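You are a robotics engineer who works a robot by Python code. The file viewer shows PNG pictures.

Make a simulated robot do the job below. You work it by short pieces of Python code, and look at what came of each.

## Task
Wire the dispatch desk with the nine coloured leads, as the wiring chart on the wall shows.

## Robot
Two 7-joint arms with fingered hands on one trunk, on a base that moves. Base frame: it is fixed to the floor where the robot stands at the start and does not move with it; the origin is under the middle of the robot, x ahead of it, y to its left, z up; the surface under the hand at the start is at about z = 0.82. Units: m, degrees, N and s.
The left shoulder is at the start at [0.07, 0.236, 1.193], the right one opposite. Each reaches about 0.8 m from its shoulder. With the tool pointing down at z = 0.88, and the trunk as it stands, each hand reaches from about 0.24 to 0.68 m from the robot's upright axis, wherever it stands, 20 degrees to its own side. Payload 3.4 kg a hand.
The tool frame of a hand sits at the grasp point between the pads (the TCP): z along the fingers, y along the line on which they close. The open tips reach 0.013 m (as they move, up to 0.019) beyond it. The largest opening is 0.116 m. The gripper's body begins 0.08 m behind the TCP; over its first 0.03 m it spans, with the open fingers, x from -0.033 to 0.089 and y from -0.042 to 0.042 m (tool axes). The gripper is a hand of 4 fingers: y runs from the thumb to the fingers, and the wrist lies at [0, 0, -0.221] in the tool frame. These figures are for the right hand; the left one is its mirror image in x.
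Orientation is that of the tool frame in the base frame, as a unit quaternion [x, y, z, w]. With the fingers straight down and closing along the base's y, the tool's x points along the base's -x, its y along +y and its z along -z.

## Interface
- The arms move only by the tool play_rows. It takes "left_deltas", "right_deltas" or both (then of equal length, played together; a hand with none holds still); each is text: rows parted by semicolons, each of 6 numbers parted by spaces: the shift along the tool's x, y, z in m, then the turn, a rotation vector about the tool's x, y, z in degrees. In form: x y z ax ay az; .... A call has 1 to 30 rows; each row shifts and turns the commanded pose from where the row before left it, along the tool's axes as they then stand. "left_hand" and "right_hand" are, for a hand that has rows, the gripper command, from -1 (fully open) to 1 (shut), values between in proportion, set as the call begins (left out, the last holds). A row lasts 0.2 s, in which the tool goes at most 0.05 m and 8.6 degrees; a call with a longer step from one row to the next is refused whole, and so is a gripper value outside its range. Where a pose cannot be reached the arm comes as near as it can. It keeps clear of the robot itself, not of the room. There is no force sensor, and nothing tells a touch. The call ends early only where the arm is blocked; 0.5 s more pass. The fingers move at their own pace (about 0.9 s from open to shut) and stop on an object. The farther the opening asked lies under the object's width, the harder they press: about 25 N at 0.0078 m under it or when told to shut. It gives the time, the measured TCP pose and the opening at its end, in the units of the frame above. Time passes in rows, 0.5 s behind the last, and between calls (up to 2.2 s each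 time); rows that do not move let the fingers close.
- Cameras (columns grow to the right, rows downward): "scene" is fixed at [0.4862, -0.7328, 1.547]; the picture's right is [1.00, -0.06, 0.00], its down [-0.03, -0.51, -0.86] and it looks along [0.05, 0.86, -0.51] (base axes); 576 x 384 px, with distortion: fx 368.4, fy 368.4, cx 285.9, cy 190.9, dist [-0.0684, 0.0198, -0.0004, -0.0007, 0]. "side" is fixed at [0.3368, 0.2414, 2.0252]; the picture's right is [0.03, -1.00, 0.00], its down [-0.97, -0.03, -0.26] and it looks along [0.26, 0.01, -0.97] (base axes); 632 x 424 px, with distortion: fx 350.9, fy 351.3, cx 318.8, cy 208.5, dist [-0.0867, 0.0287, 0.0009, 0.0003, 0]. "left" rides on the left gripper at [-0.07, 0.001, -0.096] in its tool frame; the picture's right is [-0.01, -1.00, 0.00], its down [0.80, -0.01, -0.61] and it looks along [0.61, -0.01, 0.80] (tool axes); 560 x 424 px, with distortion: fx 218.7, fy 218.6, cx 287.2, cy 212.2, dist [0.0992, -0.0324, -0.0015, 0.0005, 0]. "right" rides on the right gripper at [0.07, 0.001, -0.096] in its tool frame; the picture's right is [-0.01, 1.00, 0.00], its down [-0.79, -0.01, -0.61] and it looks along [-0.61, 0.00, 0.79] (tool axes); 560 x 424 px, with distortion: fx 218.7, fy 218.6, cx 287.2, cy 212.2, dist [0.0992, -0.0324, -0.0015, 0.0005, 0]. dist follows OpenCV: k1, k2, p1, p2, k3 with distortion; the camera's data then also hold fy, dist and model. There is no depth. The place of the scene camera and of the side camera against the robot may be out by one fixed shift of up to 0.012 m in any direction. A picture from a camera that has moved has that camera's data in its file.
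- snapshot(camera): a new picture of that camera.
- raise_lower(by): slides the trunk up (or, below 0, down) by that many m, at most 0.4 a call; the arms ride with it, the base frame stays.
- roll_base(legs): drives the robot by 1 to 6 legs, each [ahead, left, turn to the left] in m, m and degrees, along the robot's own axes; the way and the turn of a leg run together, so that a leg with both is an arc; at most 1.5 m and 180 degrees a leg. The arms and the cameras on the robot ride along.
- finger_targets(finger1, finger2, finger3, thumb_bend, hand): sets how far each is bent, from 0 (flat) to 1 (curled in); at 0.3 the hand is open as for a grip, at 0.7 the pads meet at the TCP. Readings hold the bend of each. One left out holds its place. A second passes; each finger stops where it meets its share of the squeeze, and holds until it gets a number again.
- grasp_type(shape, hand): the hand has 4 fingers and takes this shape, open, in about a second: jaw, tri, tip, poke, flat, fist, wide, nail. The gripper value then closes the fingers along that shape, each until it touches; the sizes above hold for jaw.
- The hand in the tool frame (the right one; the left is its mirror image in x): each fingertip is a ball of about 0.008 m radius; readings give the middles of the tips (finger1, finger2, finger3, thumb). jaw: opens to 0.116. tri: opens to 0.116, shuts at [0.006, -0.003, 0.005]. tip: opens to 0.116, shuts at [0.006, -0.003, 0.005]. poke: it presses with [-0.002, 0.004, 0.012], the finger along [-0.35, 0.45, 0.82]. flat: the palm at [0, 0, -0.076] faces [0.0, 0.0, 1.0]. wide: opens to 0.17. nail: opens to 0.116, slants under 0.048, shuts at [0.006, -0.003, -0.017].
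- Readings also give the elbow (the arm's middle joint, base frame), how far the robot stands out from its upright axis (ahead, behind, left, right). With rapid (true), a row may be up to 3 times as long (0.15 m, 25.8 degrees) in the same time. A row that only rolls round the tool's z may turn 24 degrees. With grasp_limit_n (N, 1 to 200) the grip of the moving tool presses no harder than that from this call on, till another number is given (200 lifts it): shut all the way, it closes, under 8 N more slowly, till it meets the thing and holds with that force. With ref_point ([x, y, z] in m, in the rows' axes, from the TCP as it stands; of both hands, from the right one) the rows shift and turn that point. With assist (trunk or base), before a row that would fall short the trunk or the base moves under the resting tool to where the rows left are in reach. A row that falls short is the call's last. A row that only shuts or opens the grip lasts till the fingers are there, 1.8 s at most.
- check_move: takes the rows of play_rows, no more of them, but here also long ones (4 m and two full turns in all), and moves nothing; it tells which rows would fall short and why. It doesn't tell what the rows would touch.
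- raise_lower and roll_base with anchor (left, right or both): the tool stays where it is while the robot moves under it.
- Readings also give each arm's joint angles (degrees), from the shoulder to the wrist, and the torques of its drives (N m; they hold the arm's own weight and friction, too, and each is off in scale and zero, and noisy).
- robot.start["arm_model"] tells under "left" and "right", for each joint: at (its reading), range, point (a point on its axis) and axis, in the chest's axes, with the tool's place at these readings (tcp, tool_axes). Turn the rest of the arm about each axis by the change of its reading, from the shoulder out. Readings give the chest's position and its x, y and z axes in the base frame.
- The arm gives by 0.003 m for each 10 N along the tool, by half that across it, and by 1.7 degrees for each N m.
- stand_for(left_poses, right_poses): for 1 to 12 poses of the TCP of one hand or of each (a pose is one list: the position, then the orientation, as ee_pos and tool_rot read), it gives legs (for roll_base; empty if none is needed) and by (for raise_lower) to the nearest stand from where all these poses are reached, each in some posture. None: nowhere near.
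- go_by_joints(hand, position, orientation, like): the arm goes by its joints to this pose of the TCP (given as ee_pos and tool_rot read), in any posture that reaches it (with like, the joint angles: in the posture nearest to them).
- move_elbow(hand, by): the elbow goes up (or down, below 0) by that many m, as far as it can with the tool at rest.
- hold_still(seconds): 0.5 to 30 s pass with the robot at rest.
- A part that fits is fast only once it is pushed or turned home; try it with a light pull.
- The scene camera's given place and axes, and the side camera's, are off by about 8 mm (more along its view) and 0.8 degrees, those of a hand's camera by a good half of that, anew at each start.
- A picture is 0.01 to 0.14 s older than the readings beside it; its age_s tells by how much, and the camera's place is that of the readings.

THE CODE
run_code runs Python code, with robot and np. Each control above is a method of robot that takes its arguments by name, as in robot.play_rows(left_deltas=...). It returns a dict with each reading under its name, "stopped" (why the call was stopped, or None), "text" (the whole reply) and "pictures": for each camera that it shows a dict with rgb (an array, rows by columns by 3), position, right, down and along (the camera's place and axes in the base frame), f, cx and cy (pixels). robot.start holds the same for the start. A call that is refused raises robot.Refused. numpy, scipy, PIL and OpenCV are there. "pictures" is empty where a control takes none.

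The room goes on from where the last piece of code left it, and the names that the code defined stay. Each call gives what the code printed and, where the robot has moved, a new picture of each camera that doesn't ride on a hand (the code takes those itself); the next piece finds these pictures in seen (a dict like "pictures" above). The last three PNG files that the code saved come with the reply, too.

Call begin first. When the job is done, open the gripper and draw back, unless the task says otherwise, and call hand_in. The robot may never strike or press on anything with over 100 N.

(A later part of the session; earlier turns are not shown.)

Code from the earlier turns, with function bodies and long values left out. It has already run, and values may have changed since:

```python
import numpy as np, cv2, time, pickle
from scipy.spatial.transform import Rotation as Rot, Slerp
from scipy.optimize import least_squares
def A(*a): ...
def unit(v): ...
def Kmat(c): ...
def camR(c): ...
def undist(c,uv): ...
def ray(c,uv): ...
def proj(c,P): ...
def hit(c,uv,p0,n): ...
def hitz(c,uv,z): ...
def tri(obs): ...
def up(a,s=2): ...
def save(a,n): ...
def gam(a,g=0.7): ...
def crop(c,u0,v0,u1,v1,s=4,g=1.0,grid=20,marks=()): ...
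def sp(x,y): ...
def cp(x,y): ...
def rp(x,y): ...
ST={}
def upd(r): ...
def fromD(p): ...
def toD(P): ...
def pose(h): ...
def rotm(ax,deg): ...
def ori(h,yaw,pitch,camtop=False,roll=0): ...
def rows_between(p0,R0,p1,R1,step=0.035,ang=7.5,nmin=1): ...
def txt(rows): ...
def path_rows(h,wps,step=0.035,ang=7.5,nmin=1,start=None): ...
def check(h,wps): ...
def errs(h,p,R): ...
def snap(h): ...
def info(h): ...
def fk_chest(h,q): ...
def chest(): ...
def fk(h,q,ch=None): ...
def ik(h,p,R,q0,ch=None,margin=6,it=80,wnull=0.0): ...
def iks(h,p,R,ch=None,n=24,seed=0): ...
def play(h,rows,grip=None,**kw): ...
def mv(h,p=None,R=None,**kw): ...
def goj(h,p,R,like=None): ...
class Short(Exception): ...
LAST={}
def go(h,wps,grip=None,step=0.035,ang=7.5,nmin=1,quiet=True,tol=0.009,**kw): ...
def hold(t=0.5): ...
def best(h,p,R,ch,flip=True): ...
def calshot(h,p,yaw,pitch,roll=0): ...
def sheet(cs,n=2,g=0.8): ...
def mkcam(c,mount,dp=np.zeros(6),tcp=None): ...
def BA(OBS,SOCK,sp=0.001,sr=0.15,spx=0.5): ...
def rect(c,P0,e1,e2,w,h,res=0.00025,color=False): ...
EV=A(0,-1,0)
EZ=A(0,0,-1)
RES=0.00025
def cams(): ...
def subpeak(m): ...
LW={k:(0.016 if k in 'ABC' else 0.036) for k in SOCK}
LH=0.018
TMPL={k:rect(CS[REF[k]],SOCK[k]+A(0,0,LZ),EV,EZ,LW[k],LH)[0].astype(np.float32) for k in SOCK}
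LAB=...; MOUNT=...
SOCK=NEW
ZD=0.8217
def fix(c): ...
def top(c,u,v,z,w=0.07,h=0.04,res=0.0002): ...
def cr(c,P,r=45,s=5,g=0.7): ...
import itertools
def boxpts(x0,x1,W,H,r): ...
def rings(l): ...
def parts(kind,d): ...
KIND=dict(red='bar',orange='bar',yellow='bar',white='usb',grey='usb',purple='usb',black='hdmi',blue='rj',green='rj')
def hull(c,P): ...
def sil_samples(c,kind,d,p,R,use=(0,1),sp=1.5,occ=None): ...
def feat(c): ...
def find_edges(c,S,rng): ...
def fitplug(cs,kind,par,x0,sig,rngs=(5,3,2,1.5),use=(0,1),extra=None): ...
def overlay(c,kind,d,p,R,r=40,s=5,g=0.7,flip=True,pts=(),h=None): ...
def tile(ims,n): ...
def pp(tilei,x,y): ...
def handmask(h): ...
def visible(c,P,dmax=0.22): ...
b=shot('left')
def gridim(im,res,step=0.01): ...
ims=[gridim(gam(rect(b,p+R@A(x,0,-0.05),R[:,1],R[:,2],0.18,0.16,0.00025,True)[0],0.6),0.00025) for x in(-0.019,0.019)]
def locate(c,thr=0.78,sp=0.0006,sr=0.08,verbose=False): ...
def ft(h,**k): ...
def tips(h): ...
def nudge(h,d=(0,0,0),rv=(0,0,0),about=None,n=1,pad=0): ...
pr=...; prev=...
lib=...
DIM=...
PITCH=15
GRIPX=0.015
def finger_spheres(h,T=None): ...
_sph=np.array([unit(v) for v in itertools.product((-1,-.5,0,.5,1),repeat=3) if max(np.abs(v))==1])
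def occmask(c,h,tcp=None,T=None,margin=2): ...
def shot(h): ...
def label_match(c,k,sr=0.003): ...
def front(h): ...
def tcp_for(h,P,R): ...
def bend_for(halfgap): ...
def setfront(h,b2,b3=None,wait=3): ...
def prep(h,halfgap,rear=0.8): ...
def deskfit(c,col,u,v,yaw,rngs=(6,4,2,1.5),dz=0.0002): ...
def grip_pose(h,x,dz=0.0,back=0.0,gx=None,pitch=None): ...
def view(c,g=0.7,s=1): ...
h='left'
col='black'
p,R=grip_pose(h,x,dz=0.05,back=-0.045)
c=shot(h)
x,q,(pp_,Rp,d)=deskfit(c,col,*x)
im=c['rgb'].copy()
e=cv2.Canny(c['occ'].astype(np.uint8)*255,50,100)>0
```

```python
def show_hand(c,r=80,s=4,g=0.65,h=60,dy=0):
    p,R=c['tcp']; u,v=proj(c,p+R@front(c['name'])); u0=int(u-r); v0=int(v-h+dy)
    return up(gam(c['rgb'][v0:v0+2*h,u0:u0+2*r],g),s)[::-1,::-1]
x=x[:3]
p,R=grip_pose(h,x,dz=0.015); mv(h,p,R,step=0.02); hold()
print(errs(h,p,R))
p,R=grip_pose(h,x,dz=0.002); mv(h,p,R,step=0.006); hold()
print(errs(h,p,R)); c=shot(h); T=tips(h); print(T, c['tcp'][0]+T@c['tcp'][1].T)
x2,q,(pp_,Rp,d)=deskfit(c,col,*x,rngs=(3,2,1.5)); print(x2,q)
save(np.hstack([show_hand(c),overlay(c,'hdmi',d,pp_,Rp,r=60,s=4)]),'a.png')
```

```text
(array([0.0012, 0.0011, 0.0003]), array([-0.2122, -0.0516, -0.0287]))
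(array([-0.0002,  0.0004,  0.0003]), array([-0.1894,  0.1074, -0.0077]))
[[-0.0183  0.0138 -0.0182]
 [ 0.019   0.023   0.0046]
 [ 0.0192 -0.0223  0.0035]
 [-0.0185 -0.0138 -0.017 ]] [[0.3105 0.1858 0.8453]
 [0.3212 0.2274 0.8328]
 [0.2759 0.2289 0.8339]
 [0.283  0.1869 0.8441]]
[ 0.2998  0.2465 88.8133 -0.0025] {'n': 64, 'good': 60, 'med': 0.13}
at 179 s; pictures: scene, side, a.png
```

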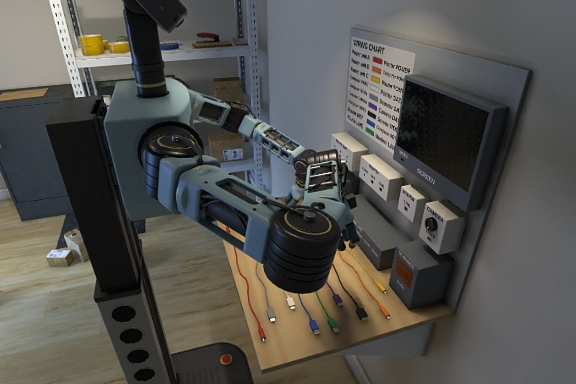

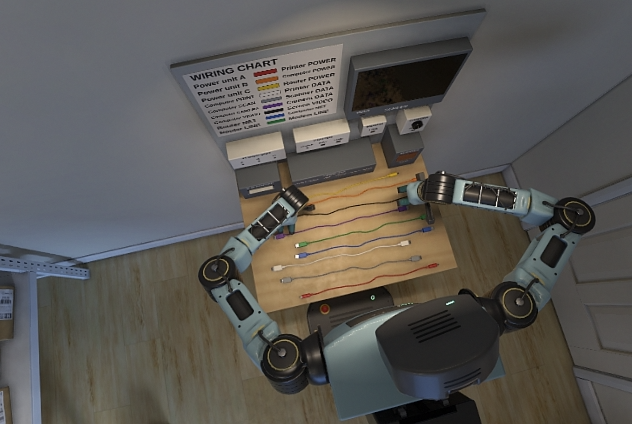

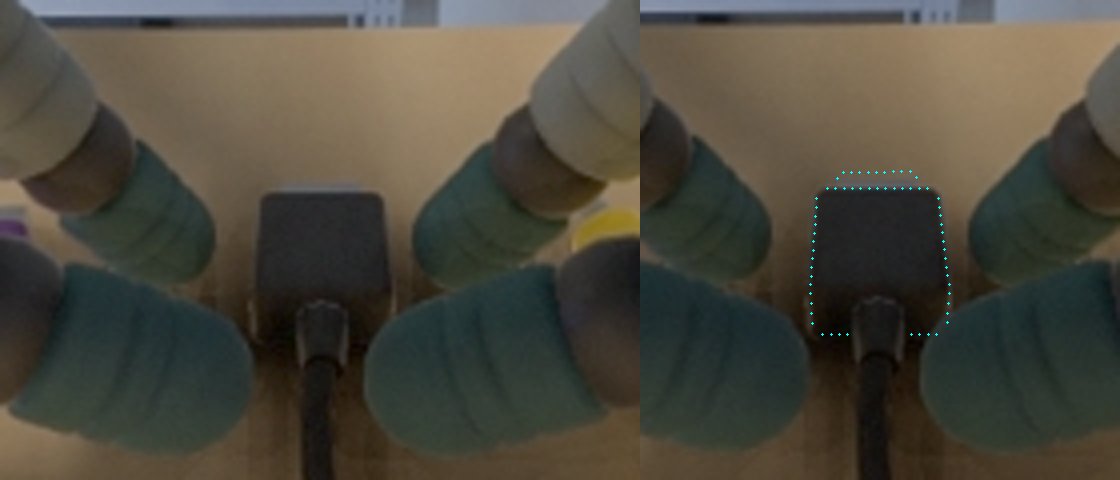

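```python
src=open('lib4.py').read()
src=src.replace("r.append(((proj(cs[i],p+X@R.T)-E)*S[:,6:8]).sum(1)*w/(0.2*rng))","z=((proj(cs[i],p+X@R.T)-E)*S[:,6:8]).sum(1)*w/(0.2*rng); r.append(0.5*np.sign(z)*np.sqrt(np.log1p(z*z)))").replace("loss='cauchy',","").replace("rr=f(x)[:n]*0.2*rngs[-1]","rr=np.sqrt(np.expm1((2*f(x)[:n])**2))*0.2*rngs[-1]")
open('lib4.py','w').write(src); D_=DIM; exec(src); DIM=D_
x2,q,_=deskfit(c,col,*x,rngs=(3,2,1.5)); print(x2,q)
nudge(h,(0.0008,0,-0.0022)); c0=shot(h); T=tips(h); print('down',T[1:3], (c0['tcp'][0]+T@c0['tcp'][1].T)[1:3],ST[h+'_joint torques'])
nudge(h,(0,0,-0.0012)); c0=shot(h); T=tips(h); print('down',T[1:3], (c0['tcp'][0]+T@c0['tcp'][1].T)[1:3],ST[h+'_joint torques'])
ft(h,finger2=0.72,finger3=0.72); print(tips(h)[1:3],ST[h+'_bend'])
hold(1); c1=shot(h); T=tips(h); print('shut',T[1:3],(c1['tcp'][0]+T@c1['tcp'][1].T)[1:3],ST[h+'_bend'])
nudge(h,(0,0,0.03),n=5); hold(); c2=shot(h); print(tips(h)[1:3])
save(np.vstack([np.hstack([show_hand(c0),show_hand(c1)]),np.hstack([show_hand(c2),show_hand(c2,160,2,h=120)])]),'a.png')
```

```text
[ 0.2998  0.2427 87.2106 -0.    ] {'n': 64, 'good': 48, 'med': 0.19}
down [[ 0.019   0.023   0.0046]
 [ 0.0192 -0.0223  0.0035]] [[0.321  0.2279 0.8304]
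 [0.2758 0.2294 0.8316]] [15.93, -0.25, 4.07, 1.54, -0.09, -0.18, -0.09]
down [[ 0.019   0.023   0.0046]
 [ 0.0192 -0.0223  0.0035]] [[0.321  0.228  0.8302]
 [0.2757 0.2295 0.8314]] [15.57, -0.32, 3.93, 1.33, -0.13, -0.14, -0.1]
[[ 0.0195  0.0179  0.0069]
 [ 0.019  -0.0146  0.0064]] [0.72, 0.63, 0.65, 0.48]
shut [[ 0.0195  0.0179  0.0069]
 [ 0.019  -0.0146  0.0064]] [[0.3159 0.2276 0.8302]
 [0.2834 0.2282 0.8305]] [0.72, 0.63, 0.65, 0.48]
[[ 0.0195  0.0179  0.0069]
 [ 0.019  -0.0146  0.0064]]
at 183 s; pictures: scene, side, a.png
```

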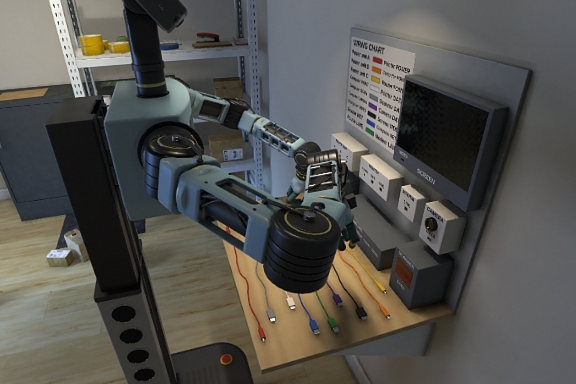

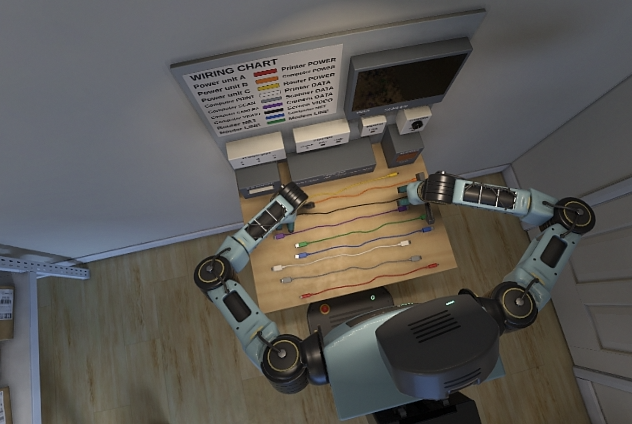

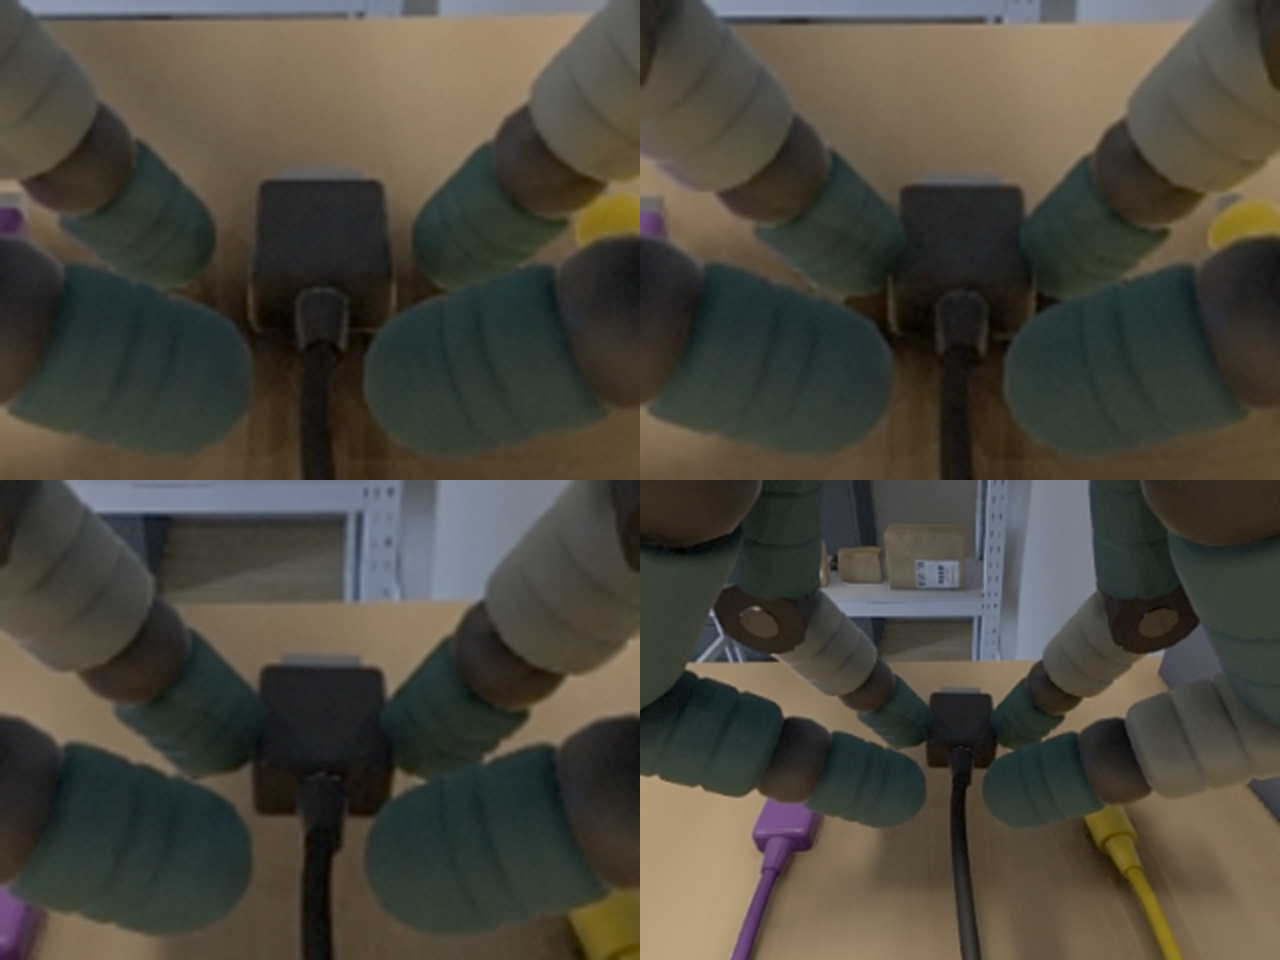

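```python
lib=r'''
def other(h): return 'left' if h=='right' else 'right'
def openhand(h):
    upd(robot.grasp_type(shape='jaw',hand=h)); play(h,[np.zeros(6)]*3,grip=-1)
def obs_pose(o,S,du=-0.10,dv=0.13,dz=0.035,yaw=72,pitch=45):
    s=-1 if o=='right' else 1
    return A(S)+A(du,s*dv,dz),ori(o,-s*yaw,pitch)
def in_tool(c,p,R): tp,tR=c['tcp']; return tR.T@(p-tp),tR.T@R
def plug_now(c,G): tp,tR=c['tcp']; return tp+tR@G[0],tR@G[1]
def tcp_plug(G,p,R):
    "TCP pose that puts the held plug at p,R"
    tR=R@G[1].T; return A(p)-tR@G[0],tR
def rpy(R): return Rot.from_matrix(R).as_euler('ZYX',degrees=True).round(1)
def holdfit(cs,h,col,G,sig=(.002,.001,.001,3,4,3),rngs=(3,2,1.5),use=(0,),rel=0.0004):
    "cs[0] is from the holding hand; fits the plug in the desk frame, returns grip transform"
    kind=KIND[col]; d=DIM[kind]; p0,R0=plug_now(cs[0],G); n=len(cs); pin=p0-R0[:,0]*GRIPX
    def par(x):
        Q=R0@Rot.from_rotvec(np.radians(x[3:6])).as_matrix(); p=pin+R0@x[:3]+Q[:,0]*GRIPX
        return [(p if i==0 else p+x[3+3*i:6+3*i],Q,d) for i in range(n)]
    sg=np.r_[sig,[rel]*(3*n-3)]
    if kind=='bar': sg[3]=0.01
    x,q=fitplug(cs,kind,par,np.zeros(len(sg)),sg,rngs=rngs,use=use)
    p,R,_=par(x)[0]; q['dx']=np.r_[x[:3]*1e3,x[3:6],x[6:]*1e3].round(1)
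    return in_tool(cs[0],p,R),q,par(x)
'''
open('lib7.py','w').write(lib); exec(lib)
xx,q,(p_,R_,d)=deskfit(c1,col,*x,rngs=(3,2,1.5)); print(xx,q)
G=in_tool(c1,p_,R_); G,q,_=holdfit([c2],h,col,G); print(G[0],rpy(plug_now(c2,G)[1]),q)
S=SOCK['cvid']
mv('right',A(0.22,-0.27,1.0),ori('right',20,20)); openhand('right')
p,R=pose(h)
go(h,[(p+A(0,-0.01,0.07),R),tcp_plug(G,(0.35,0.1,0.95),rotm('z',45)),tcp_plug(G,S+A(-0.04,0,0.07),np.eye(3))],step=0.02,ang=6)
mv(h,*tcp_plug(G,S+A(-0.03,0,0.0),np.eye(3)),step=0.015)
info(h)
p,R=obs_pose('right',S); mv('right',p+A(0,-0.03,0.06),R); mv('right',p,R); hold(); info('right')
a=locate(shot(h),verbose=True); b=locate(shot('right'),verbose=True)
save(np.hstack([view(a),view(b)]),'a.png')
```

```text
[ 0.2995  0.2433 86.9311 -0.    ] {'n': 35, 'good': 27, 'med': 0.11}
[0.0328 0.0011 0.0148] [88.2  0.6  0.5] {'n': 34, 'good': 29, 'med': 0.05, 'dx': array([-0.2, -0.4, -0.4,  0.2,  0.4,  1.2])}
left p [ 0.3369 -0.0261  0.8571] z [ 0.265  -0.0053 -0.9642] x [0.9642 0.0024 0.265 ] w 0.0123 q [67.6, 6.1, -97.1, 70.9, 56.1, -68.9, -16.4] elb [0.1449 0.2367 1.1616]
right p [ 0.3056 -0.1539  0.886 ] z [ 0.2205  0.672  -0.707 ] x [-0.2162 -0.6732 -0.7072] w 0.1159 q [59.2, 59.3, -91.7, 95.4, 114.7, -31.2, -153.4] elb [ 0.0342 -0.4583  1.1856]
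[('cvid', 0.96)] [-0.2   0.07 -0.55]
[('ccam', 0.89), ('cnet', 0.8), ('cscan', 0.97), ('cvid', 0.79)] [-0.01 -0.21  0.71]
at 198 s; pictures: scene, side, a.png
```

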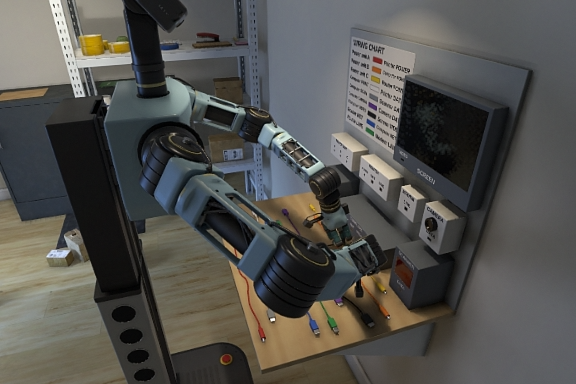

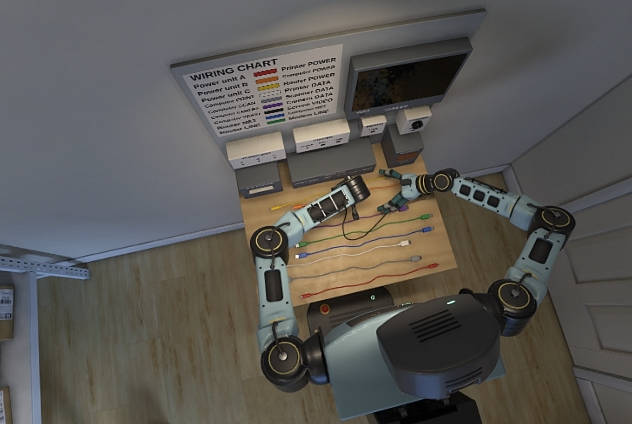

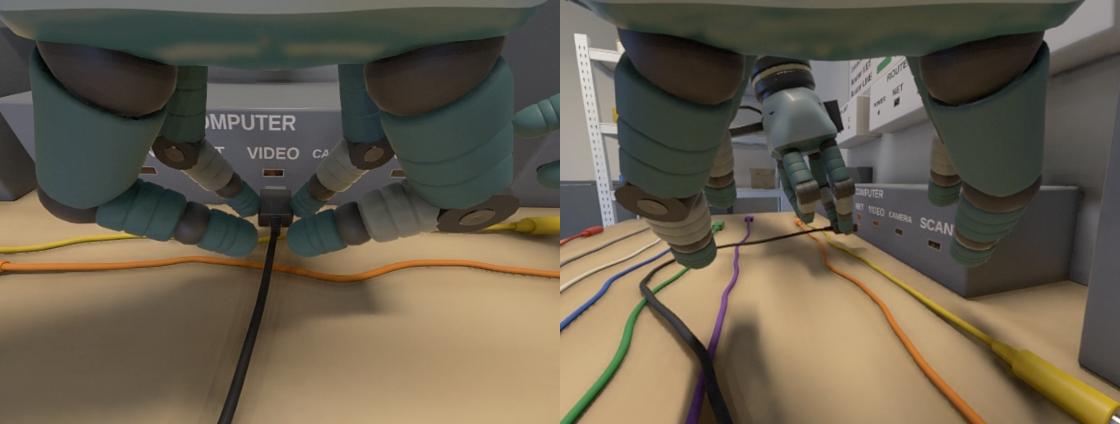

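```python
b['occ']=b['occ']|occmask(b,h,a['tcp'],a['tips'],margin=1)
G1,q,_=holdfit([a],h,col,G); print(G1[0],plug_now(a,G1)[0]-S,rpy(plug_now(a,G1)[1]),q)
G2,q,P=holdfit([a,b],h,col,G,use=(0,1)); print(G2[0],plug_now(a,G2)[0]-S,rpy(plug_now(a,G2)[1]),q)
save(np.hstack([overlay(a,'hdmi',d,*P[0][:2],r=36,s=8,pts=[S]),overlay(b,'hdmi',d,*P[1][:2],r=36,s=8,g=0.55,pts=[S])]),'a.png')
```

```text
[0.0332 0.0011 0.0144] [-0.0306 -0.0016 -0.0003] [ 0.1 -1.8  0.1] {'n': 32, 'good': 28, 'med': 0.04, 'dx': array([ 0.3,  0. ,  0. ,  0.1, -1.8, -0.1])}
[0.0332 0.0012 0.0152] [-0.0303 -0.0017 -0.0011] [-0.1 -0.1 -0.1] {'n': 63, 'good': 44, 'med': 0.13, 'dx': array([ 0.5, -0. , -0.4, -0. , -0.2, -0.3,  0.1, -0. , -0.1])}
at 198 s; pictures: a.png
```

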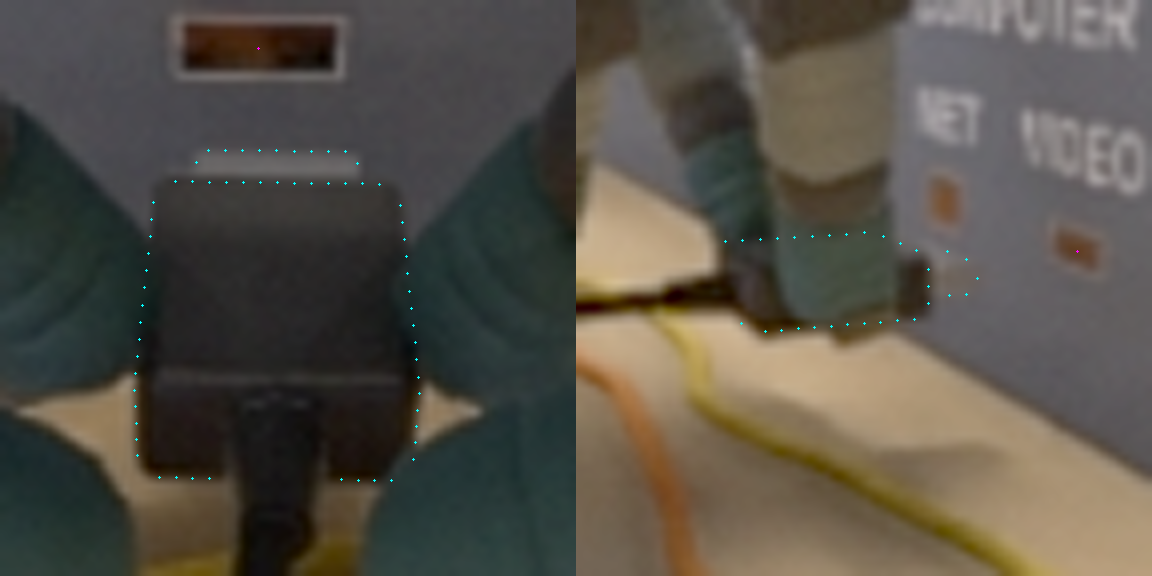

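```python
lib=r'''
W={}
def measure(refit=True,sig=(.0007,.0005,.0004,1.5,1.5,1.5),verbose=True,rngs=(2,1.5)):
    h,col=W['h'],W['col']; c=locate(shot(h)); G=W['G']; q={}
    if refit: G,q,_=holdfit([c],h,col,G,sig=sig,rngs=rngs)
    p,R=plug_now(c,G); Ln=DIM[KIND[col]][3]; S=SOCK[W['s']]
    m=dict(c=c,G=G,p=p,R=R,tip=p+R[:,0]*Ln-S,gap=S[0]-p[0],q=q); W['m']=m
    if verbose: print('tip',(m['tip']*1e3).round(2),'gap %.1f'%(m['gap']*1e3),'ypr',rpy(R),'dG',q.get('dx'),'%s/%s'%(q.get('good'),q.get('n')),c['labels'])
    return m
def mview(m,r=36,s=6):
    kind=KIND[W['col']]; return overlay(m['c'],kind,DIM[kind],m['p'],m['R'],r=r,s=s,pts=[SOCK[W['s']]],g=0.65)
def servo(du,tol=0.00035,n=8,off=(0,0),rot=True,gain=1.0):
    for i in range(n):
        m=measure(); e=A(du,off[0],off[1])-m['tip']; R=m['R']
        rv=-np.degrees(Rot.from_matrix(R).as_rotvec())
        if KIND[W['col']]=='bar': rv=np.degrees(np.cross(R[:,0],A(1,0,0)))
        if np.abs(e[1:]).max()<tol and abs(e[0])<0.0012 and (not rot or np.abs(rv).max()<2.5): return m
        if not rot or np.abs(rv).max()<1.5: rv=np.zeros(3)
        g=gain if np.abs(e).max()>0.002 else 0.75*gain
        nudge(W['h'],e*g,rv,about=m['tip']+SOCK[W['s']],pad=1)
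    return measure()
'''
open('lib8.py','w').write(lib); exec(lib)
W.update(h='left',col='black',s='cvid',G=G2)
m=servo(-0.003)
b=locate(shot('right'))
save(np.hstack([mview(m,s=8),overlay(b,'hdmi',d,m['p'],m['R'],r=36,s=8,g=0.55,pts=[S])]),'a.png')
```

```text
tip [-21.27  -1.68  -0.22] gap 30.3 ypr [-0.  -1.9 -0.3] dG [ 0.1  0.   0.1 -0.2 -1.8  0.1] 28/32 ['cvid']
tip [-3.27  1.74 -1.55] gap 12.3 ypr [0.1 0.6 0. ] dG [ 0.1  0.   0.1 -0.1 -1.7  0.1] 29/33 ['cvid']
tip [-3.36 -0.71  0.36] gap 12.4 ypr [ 0.1  0.4 -0.1] dG [ 0.1  0.   0.1 -0.2 -1.7  0.1] 29/33 ['cvid']
tip [-3.38 -0.63  0.3 ] gap 12.4 ypr [ 0.1  0.3 -0.1] dG [ 0.1  0.1  0.2 -0.2 -1.8  0.1] 31/33 ['cvid']
tip [-2.93 -0.36  0.59] gap 11.9 ypr [ 0.2  0.3 -0.2] dG [ 0.1  0.   0.1 -0.3 -1.8  0.2] 32/33 ['cvid']
tip [-2.41 -0.24 -0.23] gap 11.4 ypr [ 0.   0.3 -0.1] dG [ 0.1  0.   0.2 -0.2 -1.7  0.1] 29/33 ['cvid']
at 200 s; pictures: scene, side, a.png
```

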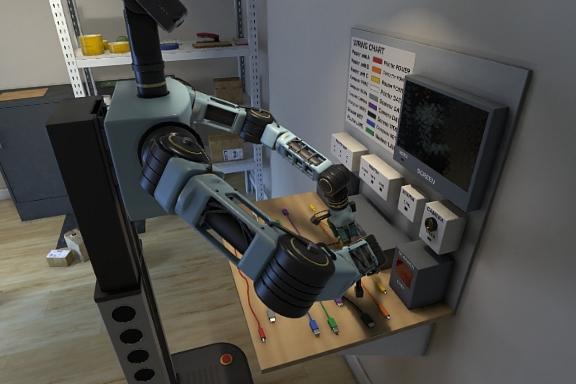

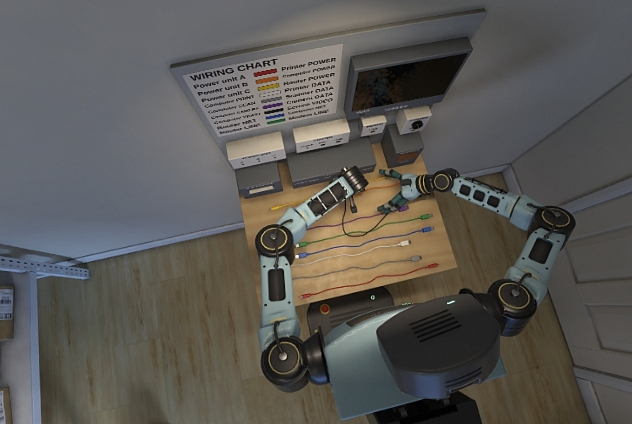

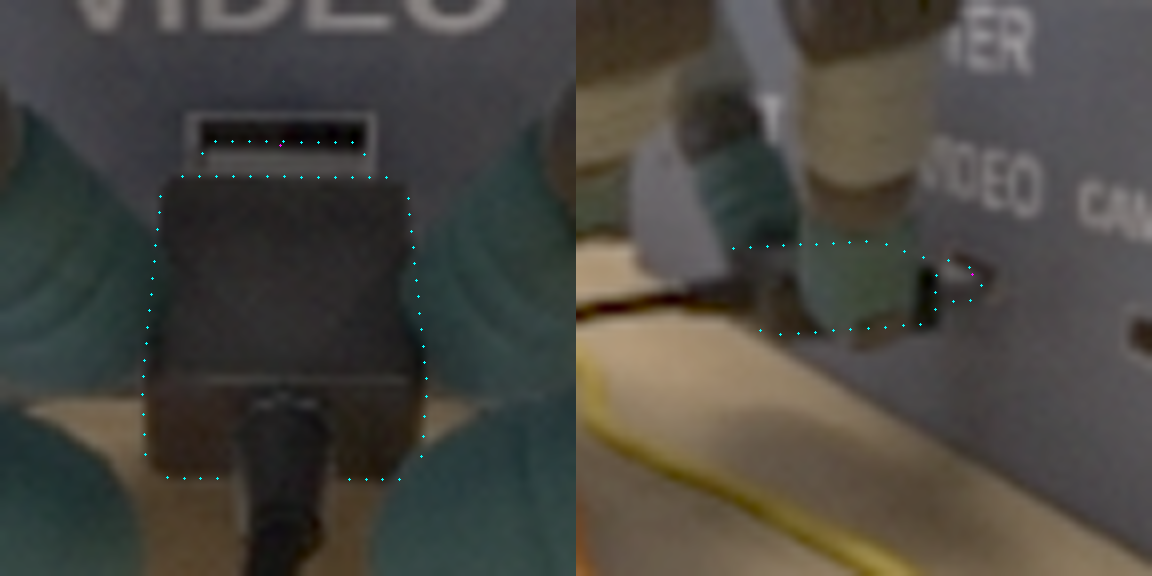

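```python
ims=[]
nudge(h,(0.002,0.0002,0.0005),pad=1); m=measure(); ims.append(mview(m))
for i in range(2):
    nudge(h,(0.002,0,0),pad=1); m=measure(); ims.append(mview(m)); print(ST[h+'_joint torques'])
save(np.hstack(ims),'a.png')
```

```text
tip [-1.   -0.32  0.2 ] gap 10.0 ypr [ 0.1 -0.1 -0. ] dG [ 0.1  0.1  0.2 -0.1 -2.2  0.2] 28/34 ['cvid']
tip [ 0.29 -0.47  0.59] gap 8.7 ypr [0.1 0.7 0.6] dG [ 0.   0.   0.1  0.5 -1.5  0.2] 29/32 ['cvid']
[20.86, -1.89, 4.11, 0.29, -0.39, 0.5, -0.14]
tip [ 1.77 -0.35  0.17] gap 7.2 ypr [ 0.1  2.1 -0. ] dG [-0.1 -0.  -0.1 -0.1 -0.1  0.2] 30/32 ['cvid']
[21.23, -1.13, 3.87, 0.24, -0.7, 0.54, -0.05]
at 202 s; pictures: scene, side, a.png
```

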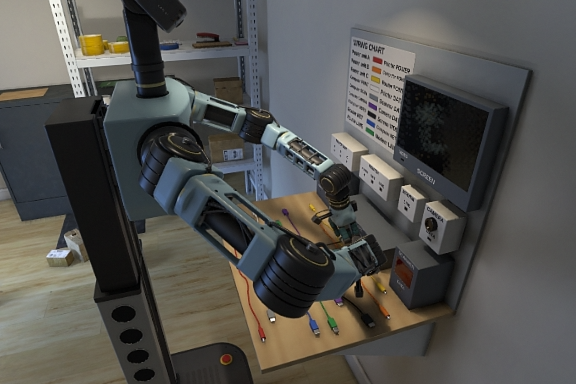

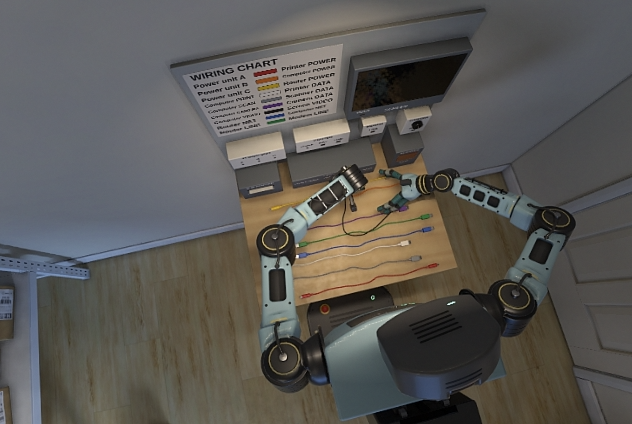

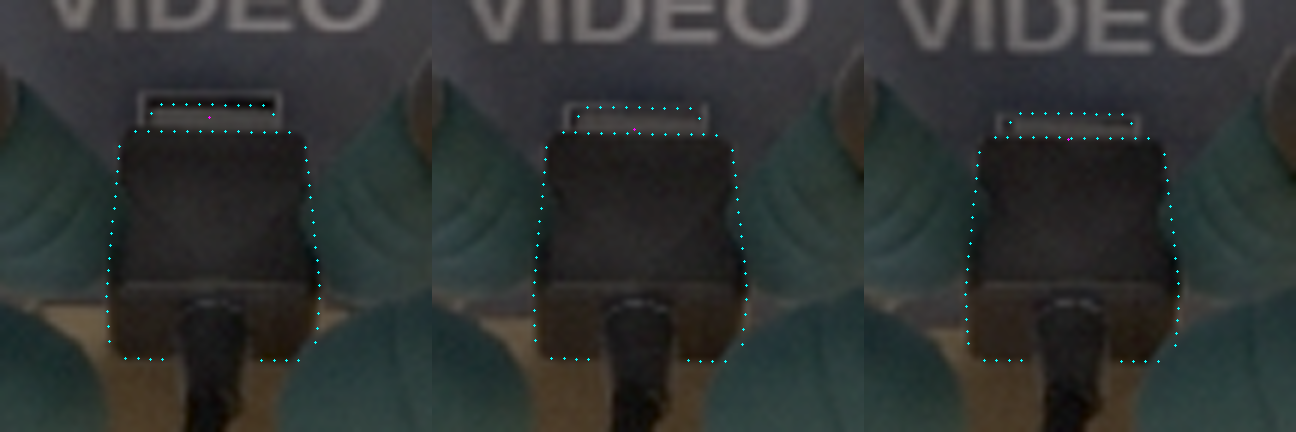

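```python
ims=[]
for i in range(4):
    nudge(h,(0.002,0,-0.0003 if i<2 else 0),pad=1); m=measure(sig=(.001,.0005,.0004,1.5,3,1.5),rngs=(3,2,1.5)); ims.append(mview(m,s=4)); print(ST[h+'_joint torques'],tips(h)[1:3].ravel())
    if abs(rpy(m['R'])[1])>7: break
b=locate(shot('right'))
save(np.hstack(ims+[overlay(b,'hdmi',d,m['p'],m['R'],r=24,s=6,g=0.55,pts=[S])]),'a.png')
```

```text
tip [ 2.29 -0.11  0.48] gap 6.7 ypr [0.1 0.6 0.4] dG [-0.7  0.  -0.1  0.4 -1.5  0.2] 27/33 ['cvid']
[21.02, -1.28, 4.43, -0.51, -0.93, 0.91, -0.12] [ 0.0195  0.0179  0.0069  0.0196 -0.0133  0.006 ]
tip [ 8.44  0.14 -0.15] gap 0.6 ypr [-0.6  0.5 -0.2] dG [ 0.2  0.4  0.1 -0.2 -1.7 -0.5] 21/32 ['cvid']
[19.72, -1.92, 3.85, 0.68, -0.36, 0.29, -0.09] [ 0.0186  0.0158  0.0075  0.0195 -0.013   0.0047]
tip [ 8.34  0.02 -1.5 ] gap 0.6 ypr [ 0.2  3.8 -0.1] dG [-0.6  0.  -0.2 -0.2  1.6  0.2] 22/30 ['cvid']
[19.97, -1.84, 3.72, 0.29, -0.48, 0.49, -0.1] [ 0.0191  0.0151  0.0073  0.0195 -0.013   0.0047]
tip [ 9.07 -0.17 -2.47] gap -0.1 ypr [ 0.1  5.9 -0.1] dG [-0.1  0.  -0.1 -0.2  3.7  0.2] 21/31 ['cvid']
[19.94, -1.78, 3.96, -0.14, -0.66, 0.79, -0.09] [ 0.0191  0.0151  0.0073  0.0195 -0.013   0.0047]
at 206 s; pictures: scene, side, a.png
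```

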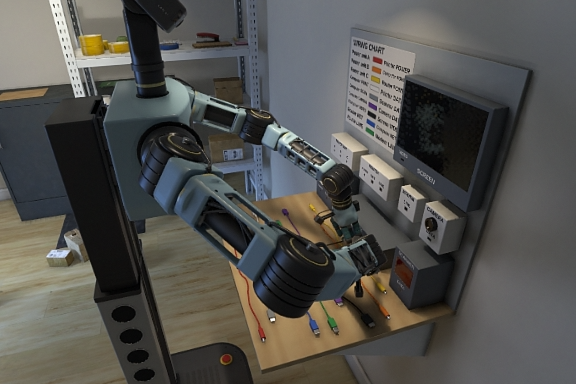

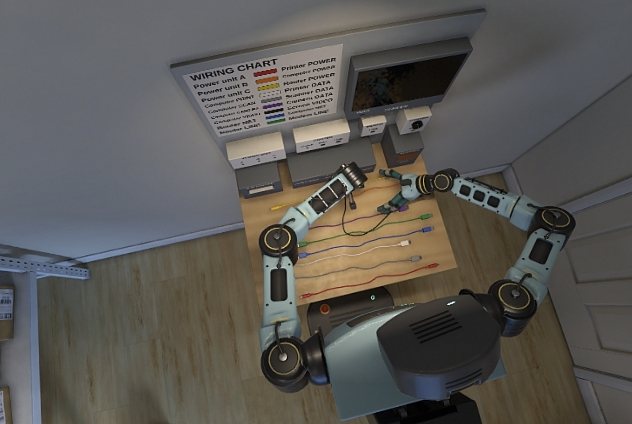

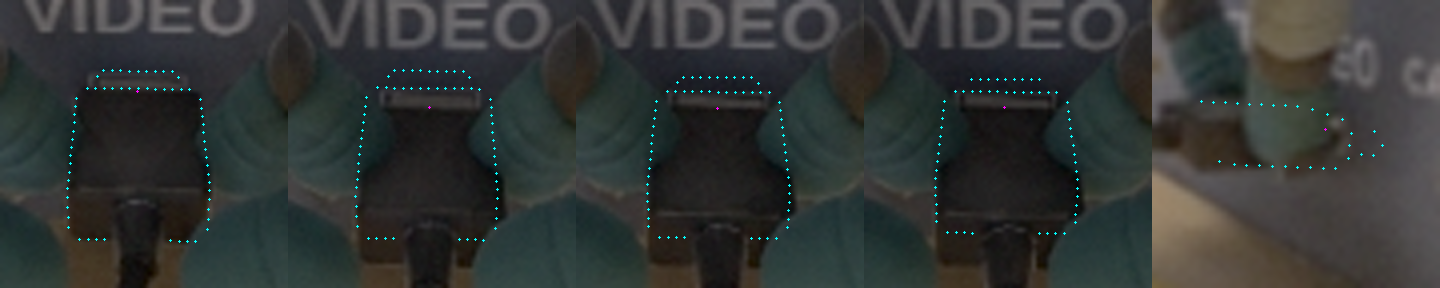

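```python
a=locate(shot(h),verbose=True); b=locate(shot('right'),verbose=True); b['occ']=b['occ']|occmask(b,h,a['tcp'],a['tips'],margin=1)
Gs=in_tool(a,S+A(-0.007,0,0),np.eye(3))
G3,q,P=holdfit([a,b],h,col,Gs,sig=(.002,.001,.001,3,5,3),rngs=(4,3,2,1.5)); print(P[0][0]-S,rpy(P[0][1]),q)
print((a['tcp'][0]+a['tips']@a['tcp'][1].T)[1:3]-S)
save(np.hstack([overlay(a,'hdmi',d,*P[0][:2],r=36,s=8,pts=[S],g=0.5),overlay(b,'hdmi',d,*P[1][:2],r=36,s=8,g=0.5,pts=[S])]),'a.png')
```

```text
[('cvid', 0.88)] [0.01 0.28 0.02]
[('ccam', 0.79), ('cscan', 0.97)] [ 0.24 -0.16  0.61]
[-0.0064 -0.0003  0.0001] [0.7 1.6 1.6] {'n': 33, 'good': 29, 'med': 0.1, 'dx': array([ 0.6, -0.4,  0.5,  1.6,  1.6,  0.6,  0. ,  0. ,  0.1])}
[[-0.0153 -0.0142  0.0041]
 [-0.0155  0.0139  0.0065]]
at 206 s; pictures: a.png
```

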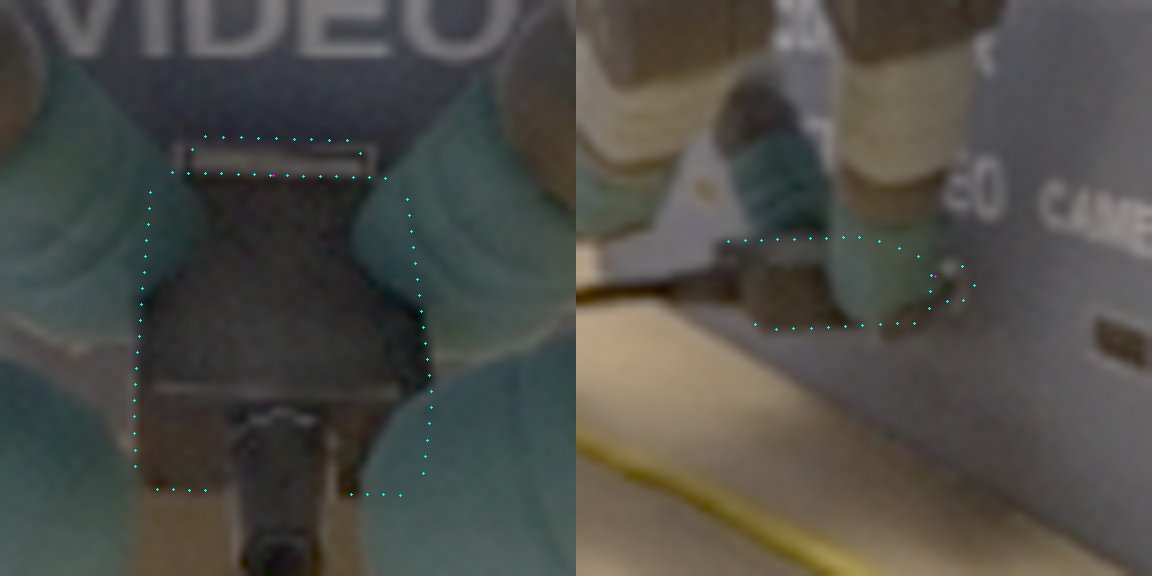

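```python
lib=r'''
def force(h,t0):
    P,Q,pts,axs=fk(h,ST[h+'_joint angles']); P=P+Q@front(h); J=np.cross(axs,P-pts)
    w=1/A(.6,.6,.4,.3,.1,.1,.1); return np.linalg.lstsq(J*w[:,None],(A(ST[h+'_joint torques'])-t0)*w,rcond=None)[0]
def sockfit(cs,col,s,gap0,sig=(.002,.0003,.0003,1.5,3,2),rngs=(3,2,1.5)):
    "plug whose nose sits in the socket's mouth"
    kind=KIND[col]; d=DIM[kind]; S=SOCK[s]
    def par(x):
        Q=Rot.from_rotvec(np.radians(x[3:6])).as_matrix(); return S+A(0,x[1],x[2])-Q[:,0]*x[0],Q,d
    x,q=fitplug(cs,kind,par,A(gap0,0,0,0,0,0),A(sig),rngs=rngs,use=(0,))
    return x,q,par(x)
def mseat(verbose=True,gap0=None):
    h=W['h']; c=locate(shot(h)); x,q,(p,R,d)=sockfit([c],W['col'],W['s'],W['gap'] if gap0 is None else gap0); W['gap']=x[0]
    T=(c['tcp'][0]+c['tips']@c['tcp'][1].T)[1:3]-SOCK[W['s']]
    m=dict(c=c,p=p,R=R,gap=x[0],x=x,q=q,T=T,hand=c['tcp'][0]+c['tcp'][1]@front(h)-SOCK[W['s']]); W['m']=m
    if verbose: print('gap %.1f'%(x[0]*1e3),'yz',(x[1:3]*1e3).round(1),'ypr',rpy(R),'%d/%d'%(q['good'],q['n']),'hand',(m['hand']*1e3).round(1),'tipmid',(T.mean(0)*1e3).round(1),'sep %.1f'%(np.linalg.norm(T[0]-T[1])*1e3),'F',force(h,W['t0']).round(1) if 't0' in W else '')
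    return m
'''
open('lib9.py','w').write(lib); exec(lib)
W['t0']=A([19.72,-1.92,3.85,0.68,-0.36,0.29,-0.09]); W['gap']=0.0064
ims=[]
m=mseat()
for dd in[(0,0,-0.0012),(0,0,-0.0012),(0,0.001,0),(0,-0.002,0),(0,0.001,0)]:
    nudge(h,dd,pad=1); m=mseat(); ims.append(mview(m,s=4))
save(np.hstack(ims),'a.png')
```

```text
gap 6.2 yz [-0.1 -0. ] ypr [0.9 0.4 0.6] 19/24 hand [-15.9   0.9   6.2] tipmid [-15.4  -0.1   5.3] sep 28.2 F [ 3.4 -1.3 -2.6]
gap 6.7 yz [-0.1 -0. ] ypr [0.6 0.7 0.8] 20/25 hand [-15.1   1.2   5.2] tipmid [-14.6   0.1   4.3] sep 28.2 F [ 3.4 -1.  -2.3]
gap 6.6 yz [-0.  0.] ypr [ 0.1 -1.   0.5] 17/24 hand [-14.9   1.2   4.9] tipmid [-14.3   0.2   4. ] sep 28.2 F [ 3.2 -1.6 -2.5]
gap 6.5 yz [-0.  0.] ypr [-0.1 -0.5  0.2] 22/23 hand [-14.2   1.3   4.7] tipmid [-13.7   0.2   3.8] sep 28.2 F [ 3.3 -0.8 -2.1]
gap 6.5 yz [-0.1  0. ] ypr [ 0.6 -1.2  0.6] 18/24 hand [-14.6   0.6   4.9] tipmid [-14.   -0.4   4. ] sep 28.2 F [ 3.4 -2.4 -2.5]
gap 6.6 yz [-0.  0.] ypr [ 0.  -1.   0.5] 19/24 hand [-14.6   0.9   4.9] tipmid [-14.1  -0.1   4. ] sep 28.2 F [ 2.1 -0.5 -2. ]
at 209 s; pictures: scene, side, a.png
```

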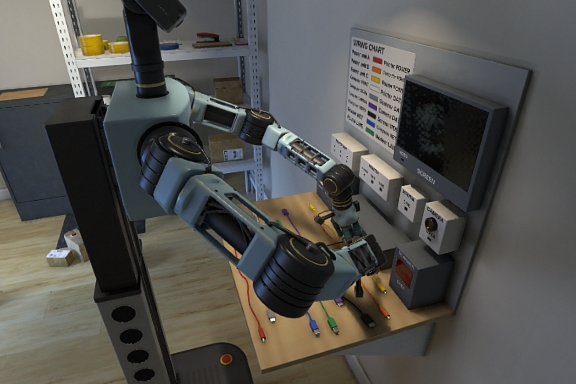

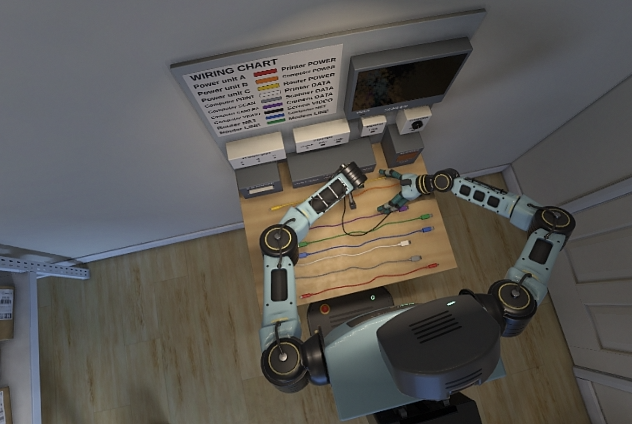

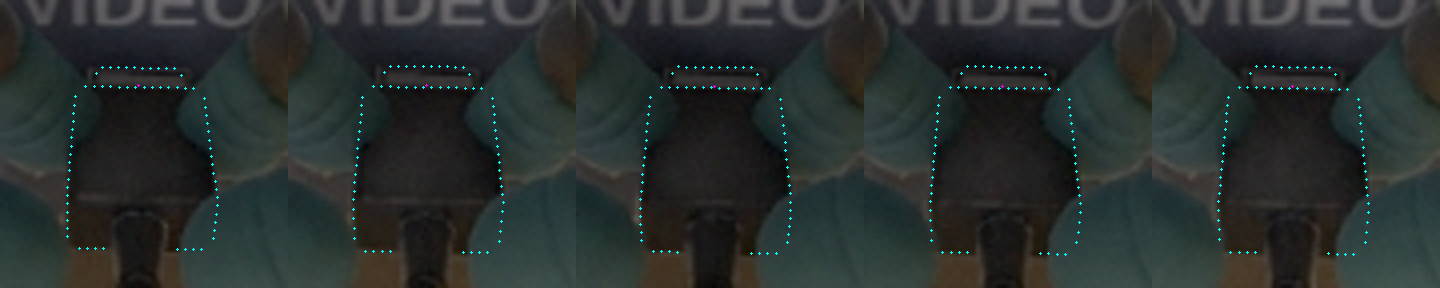

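```python
ims=[]
for dd in[(0.0012,0,0)]*3:
    nudge(h,dd,pad=1); m=mseat(); ims.append(mview(m,s=6))
    if m['T'][:,0].max()>-0.0095: break
save(np.hstack(ims),'a.png')
```

```text
gap 6.9 yz [-0.  0.] ypr [-0.5 -1.8  1. ] 18/23 hand [-14.6   1.1   5. ] tipmid [-14.1   0.    4.1] sep 28.2 F [ 3.6 -0.8 -2.7]
gap 6.6 yz [0.  0.1] ypr [-1.2 -2.   0.5] 19/22 hand [-12.9   1.2   5. ] tipmid [-12.4   0.2   4.1] sep 28.2 F [ 3.1 -0.6 -1.4]
gap 6.6 yz [-0. -0.] ypr [0.4 0.  0.2] 18/21 hand [-11.1   0.6   4.7] tipmid [-10.6  -0.5   3.8] sep 28.2 F [ 3.9 -0.5 -1.5]
at 210 s; pictures: scene, side, a.png
```

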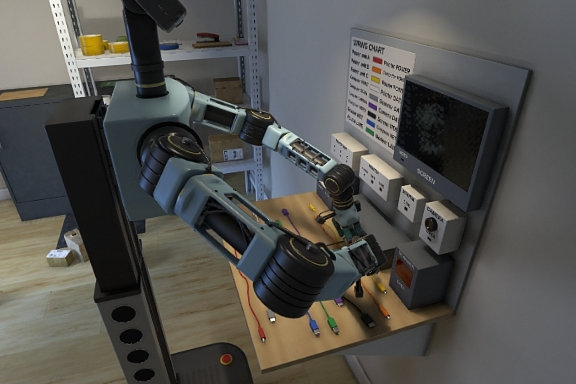

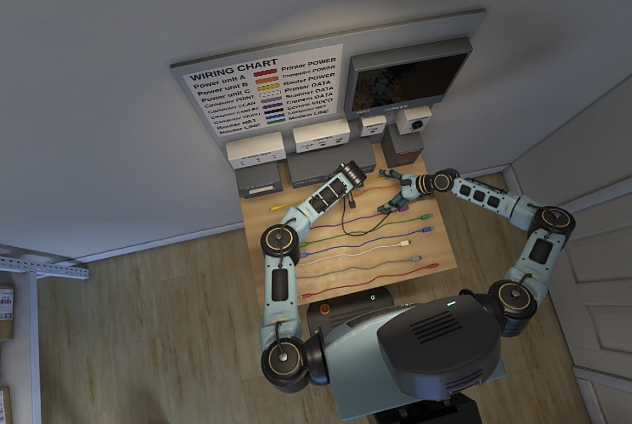

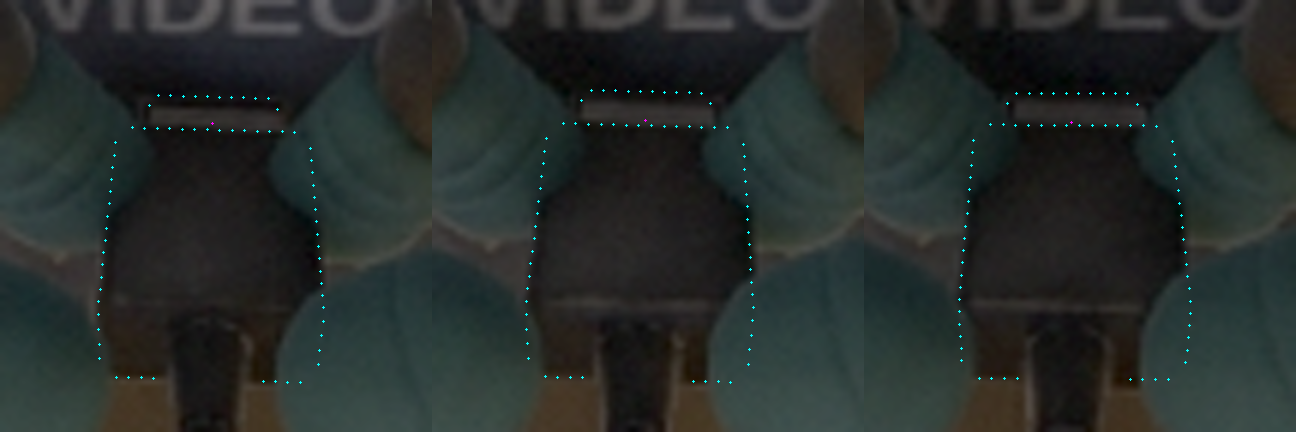

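```python
ims=[]
for dd in[(-0.002,0,0)]*4:
    nudge(h,dd,pad=1); m=mseat(); ims.append(mview(m,s=5)); print(ST[h+'_joint torques'],ST[h+'_bend'])
    if m['gap']>0.0095: break
save(np.hstack(ims),'a.png')
```

```text
gap 7.4 yz [-0.  0.] ypr [-0.8 -2.6  0.8] 19/22 hand [-12.4   0.9   4.1] tipmid [-11.9  -0.2   3.2] sep 28.2 F [-1.  -0.2 -1.3]
[18.34, -1.94, 3.36, 1.2, -0.15, 0.18, -0.02] [0.72, 0.65, 0.67, 0.48]
gap 9.2 yz [ 0. -0.] ypr [-1.  -1.3  0.1] 14/22 hand [-13.2   1.4   3.3] tipmid [-12.7   0.4   2.4] sep 28.2 F [-3.3  1.4  0. ]
[17.96, -1.9, 3.08, 1.36, 0.02, -0.32, -0.04] [0.72, 0.65, 0.67, 0.48]
gap 8.0 yz [0.1 0. ] ypr [-1.8  1.4  0.3] 18/27 hand [-16.3   2.    3.4] tipmid [-15.8   1.    2.5] sep 28.2 F [-1.8  0.8 -0.5]
[18.34, -1.66, 3.59, 0.9, -0.1, -0.06, -0.07] [0.72, 0.65, 0.67, 0.48]
gap 9.0 yz [ 0.  -0.1] ypr [-1.   0.6  0.4] 17/25 hand [-17.9   1.6   3.5] tipmid [-17.4   0.6   2.6] sep 28.2 F [-1.8  0.6 -0.4]
[18.07, -1.79, 3.55, 1.19, -0.15, -0.04, -0.06] [0.72, 0.65, 0.67, 0.48]
at 212 s; pictures: scene, side, a.png
```

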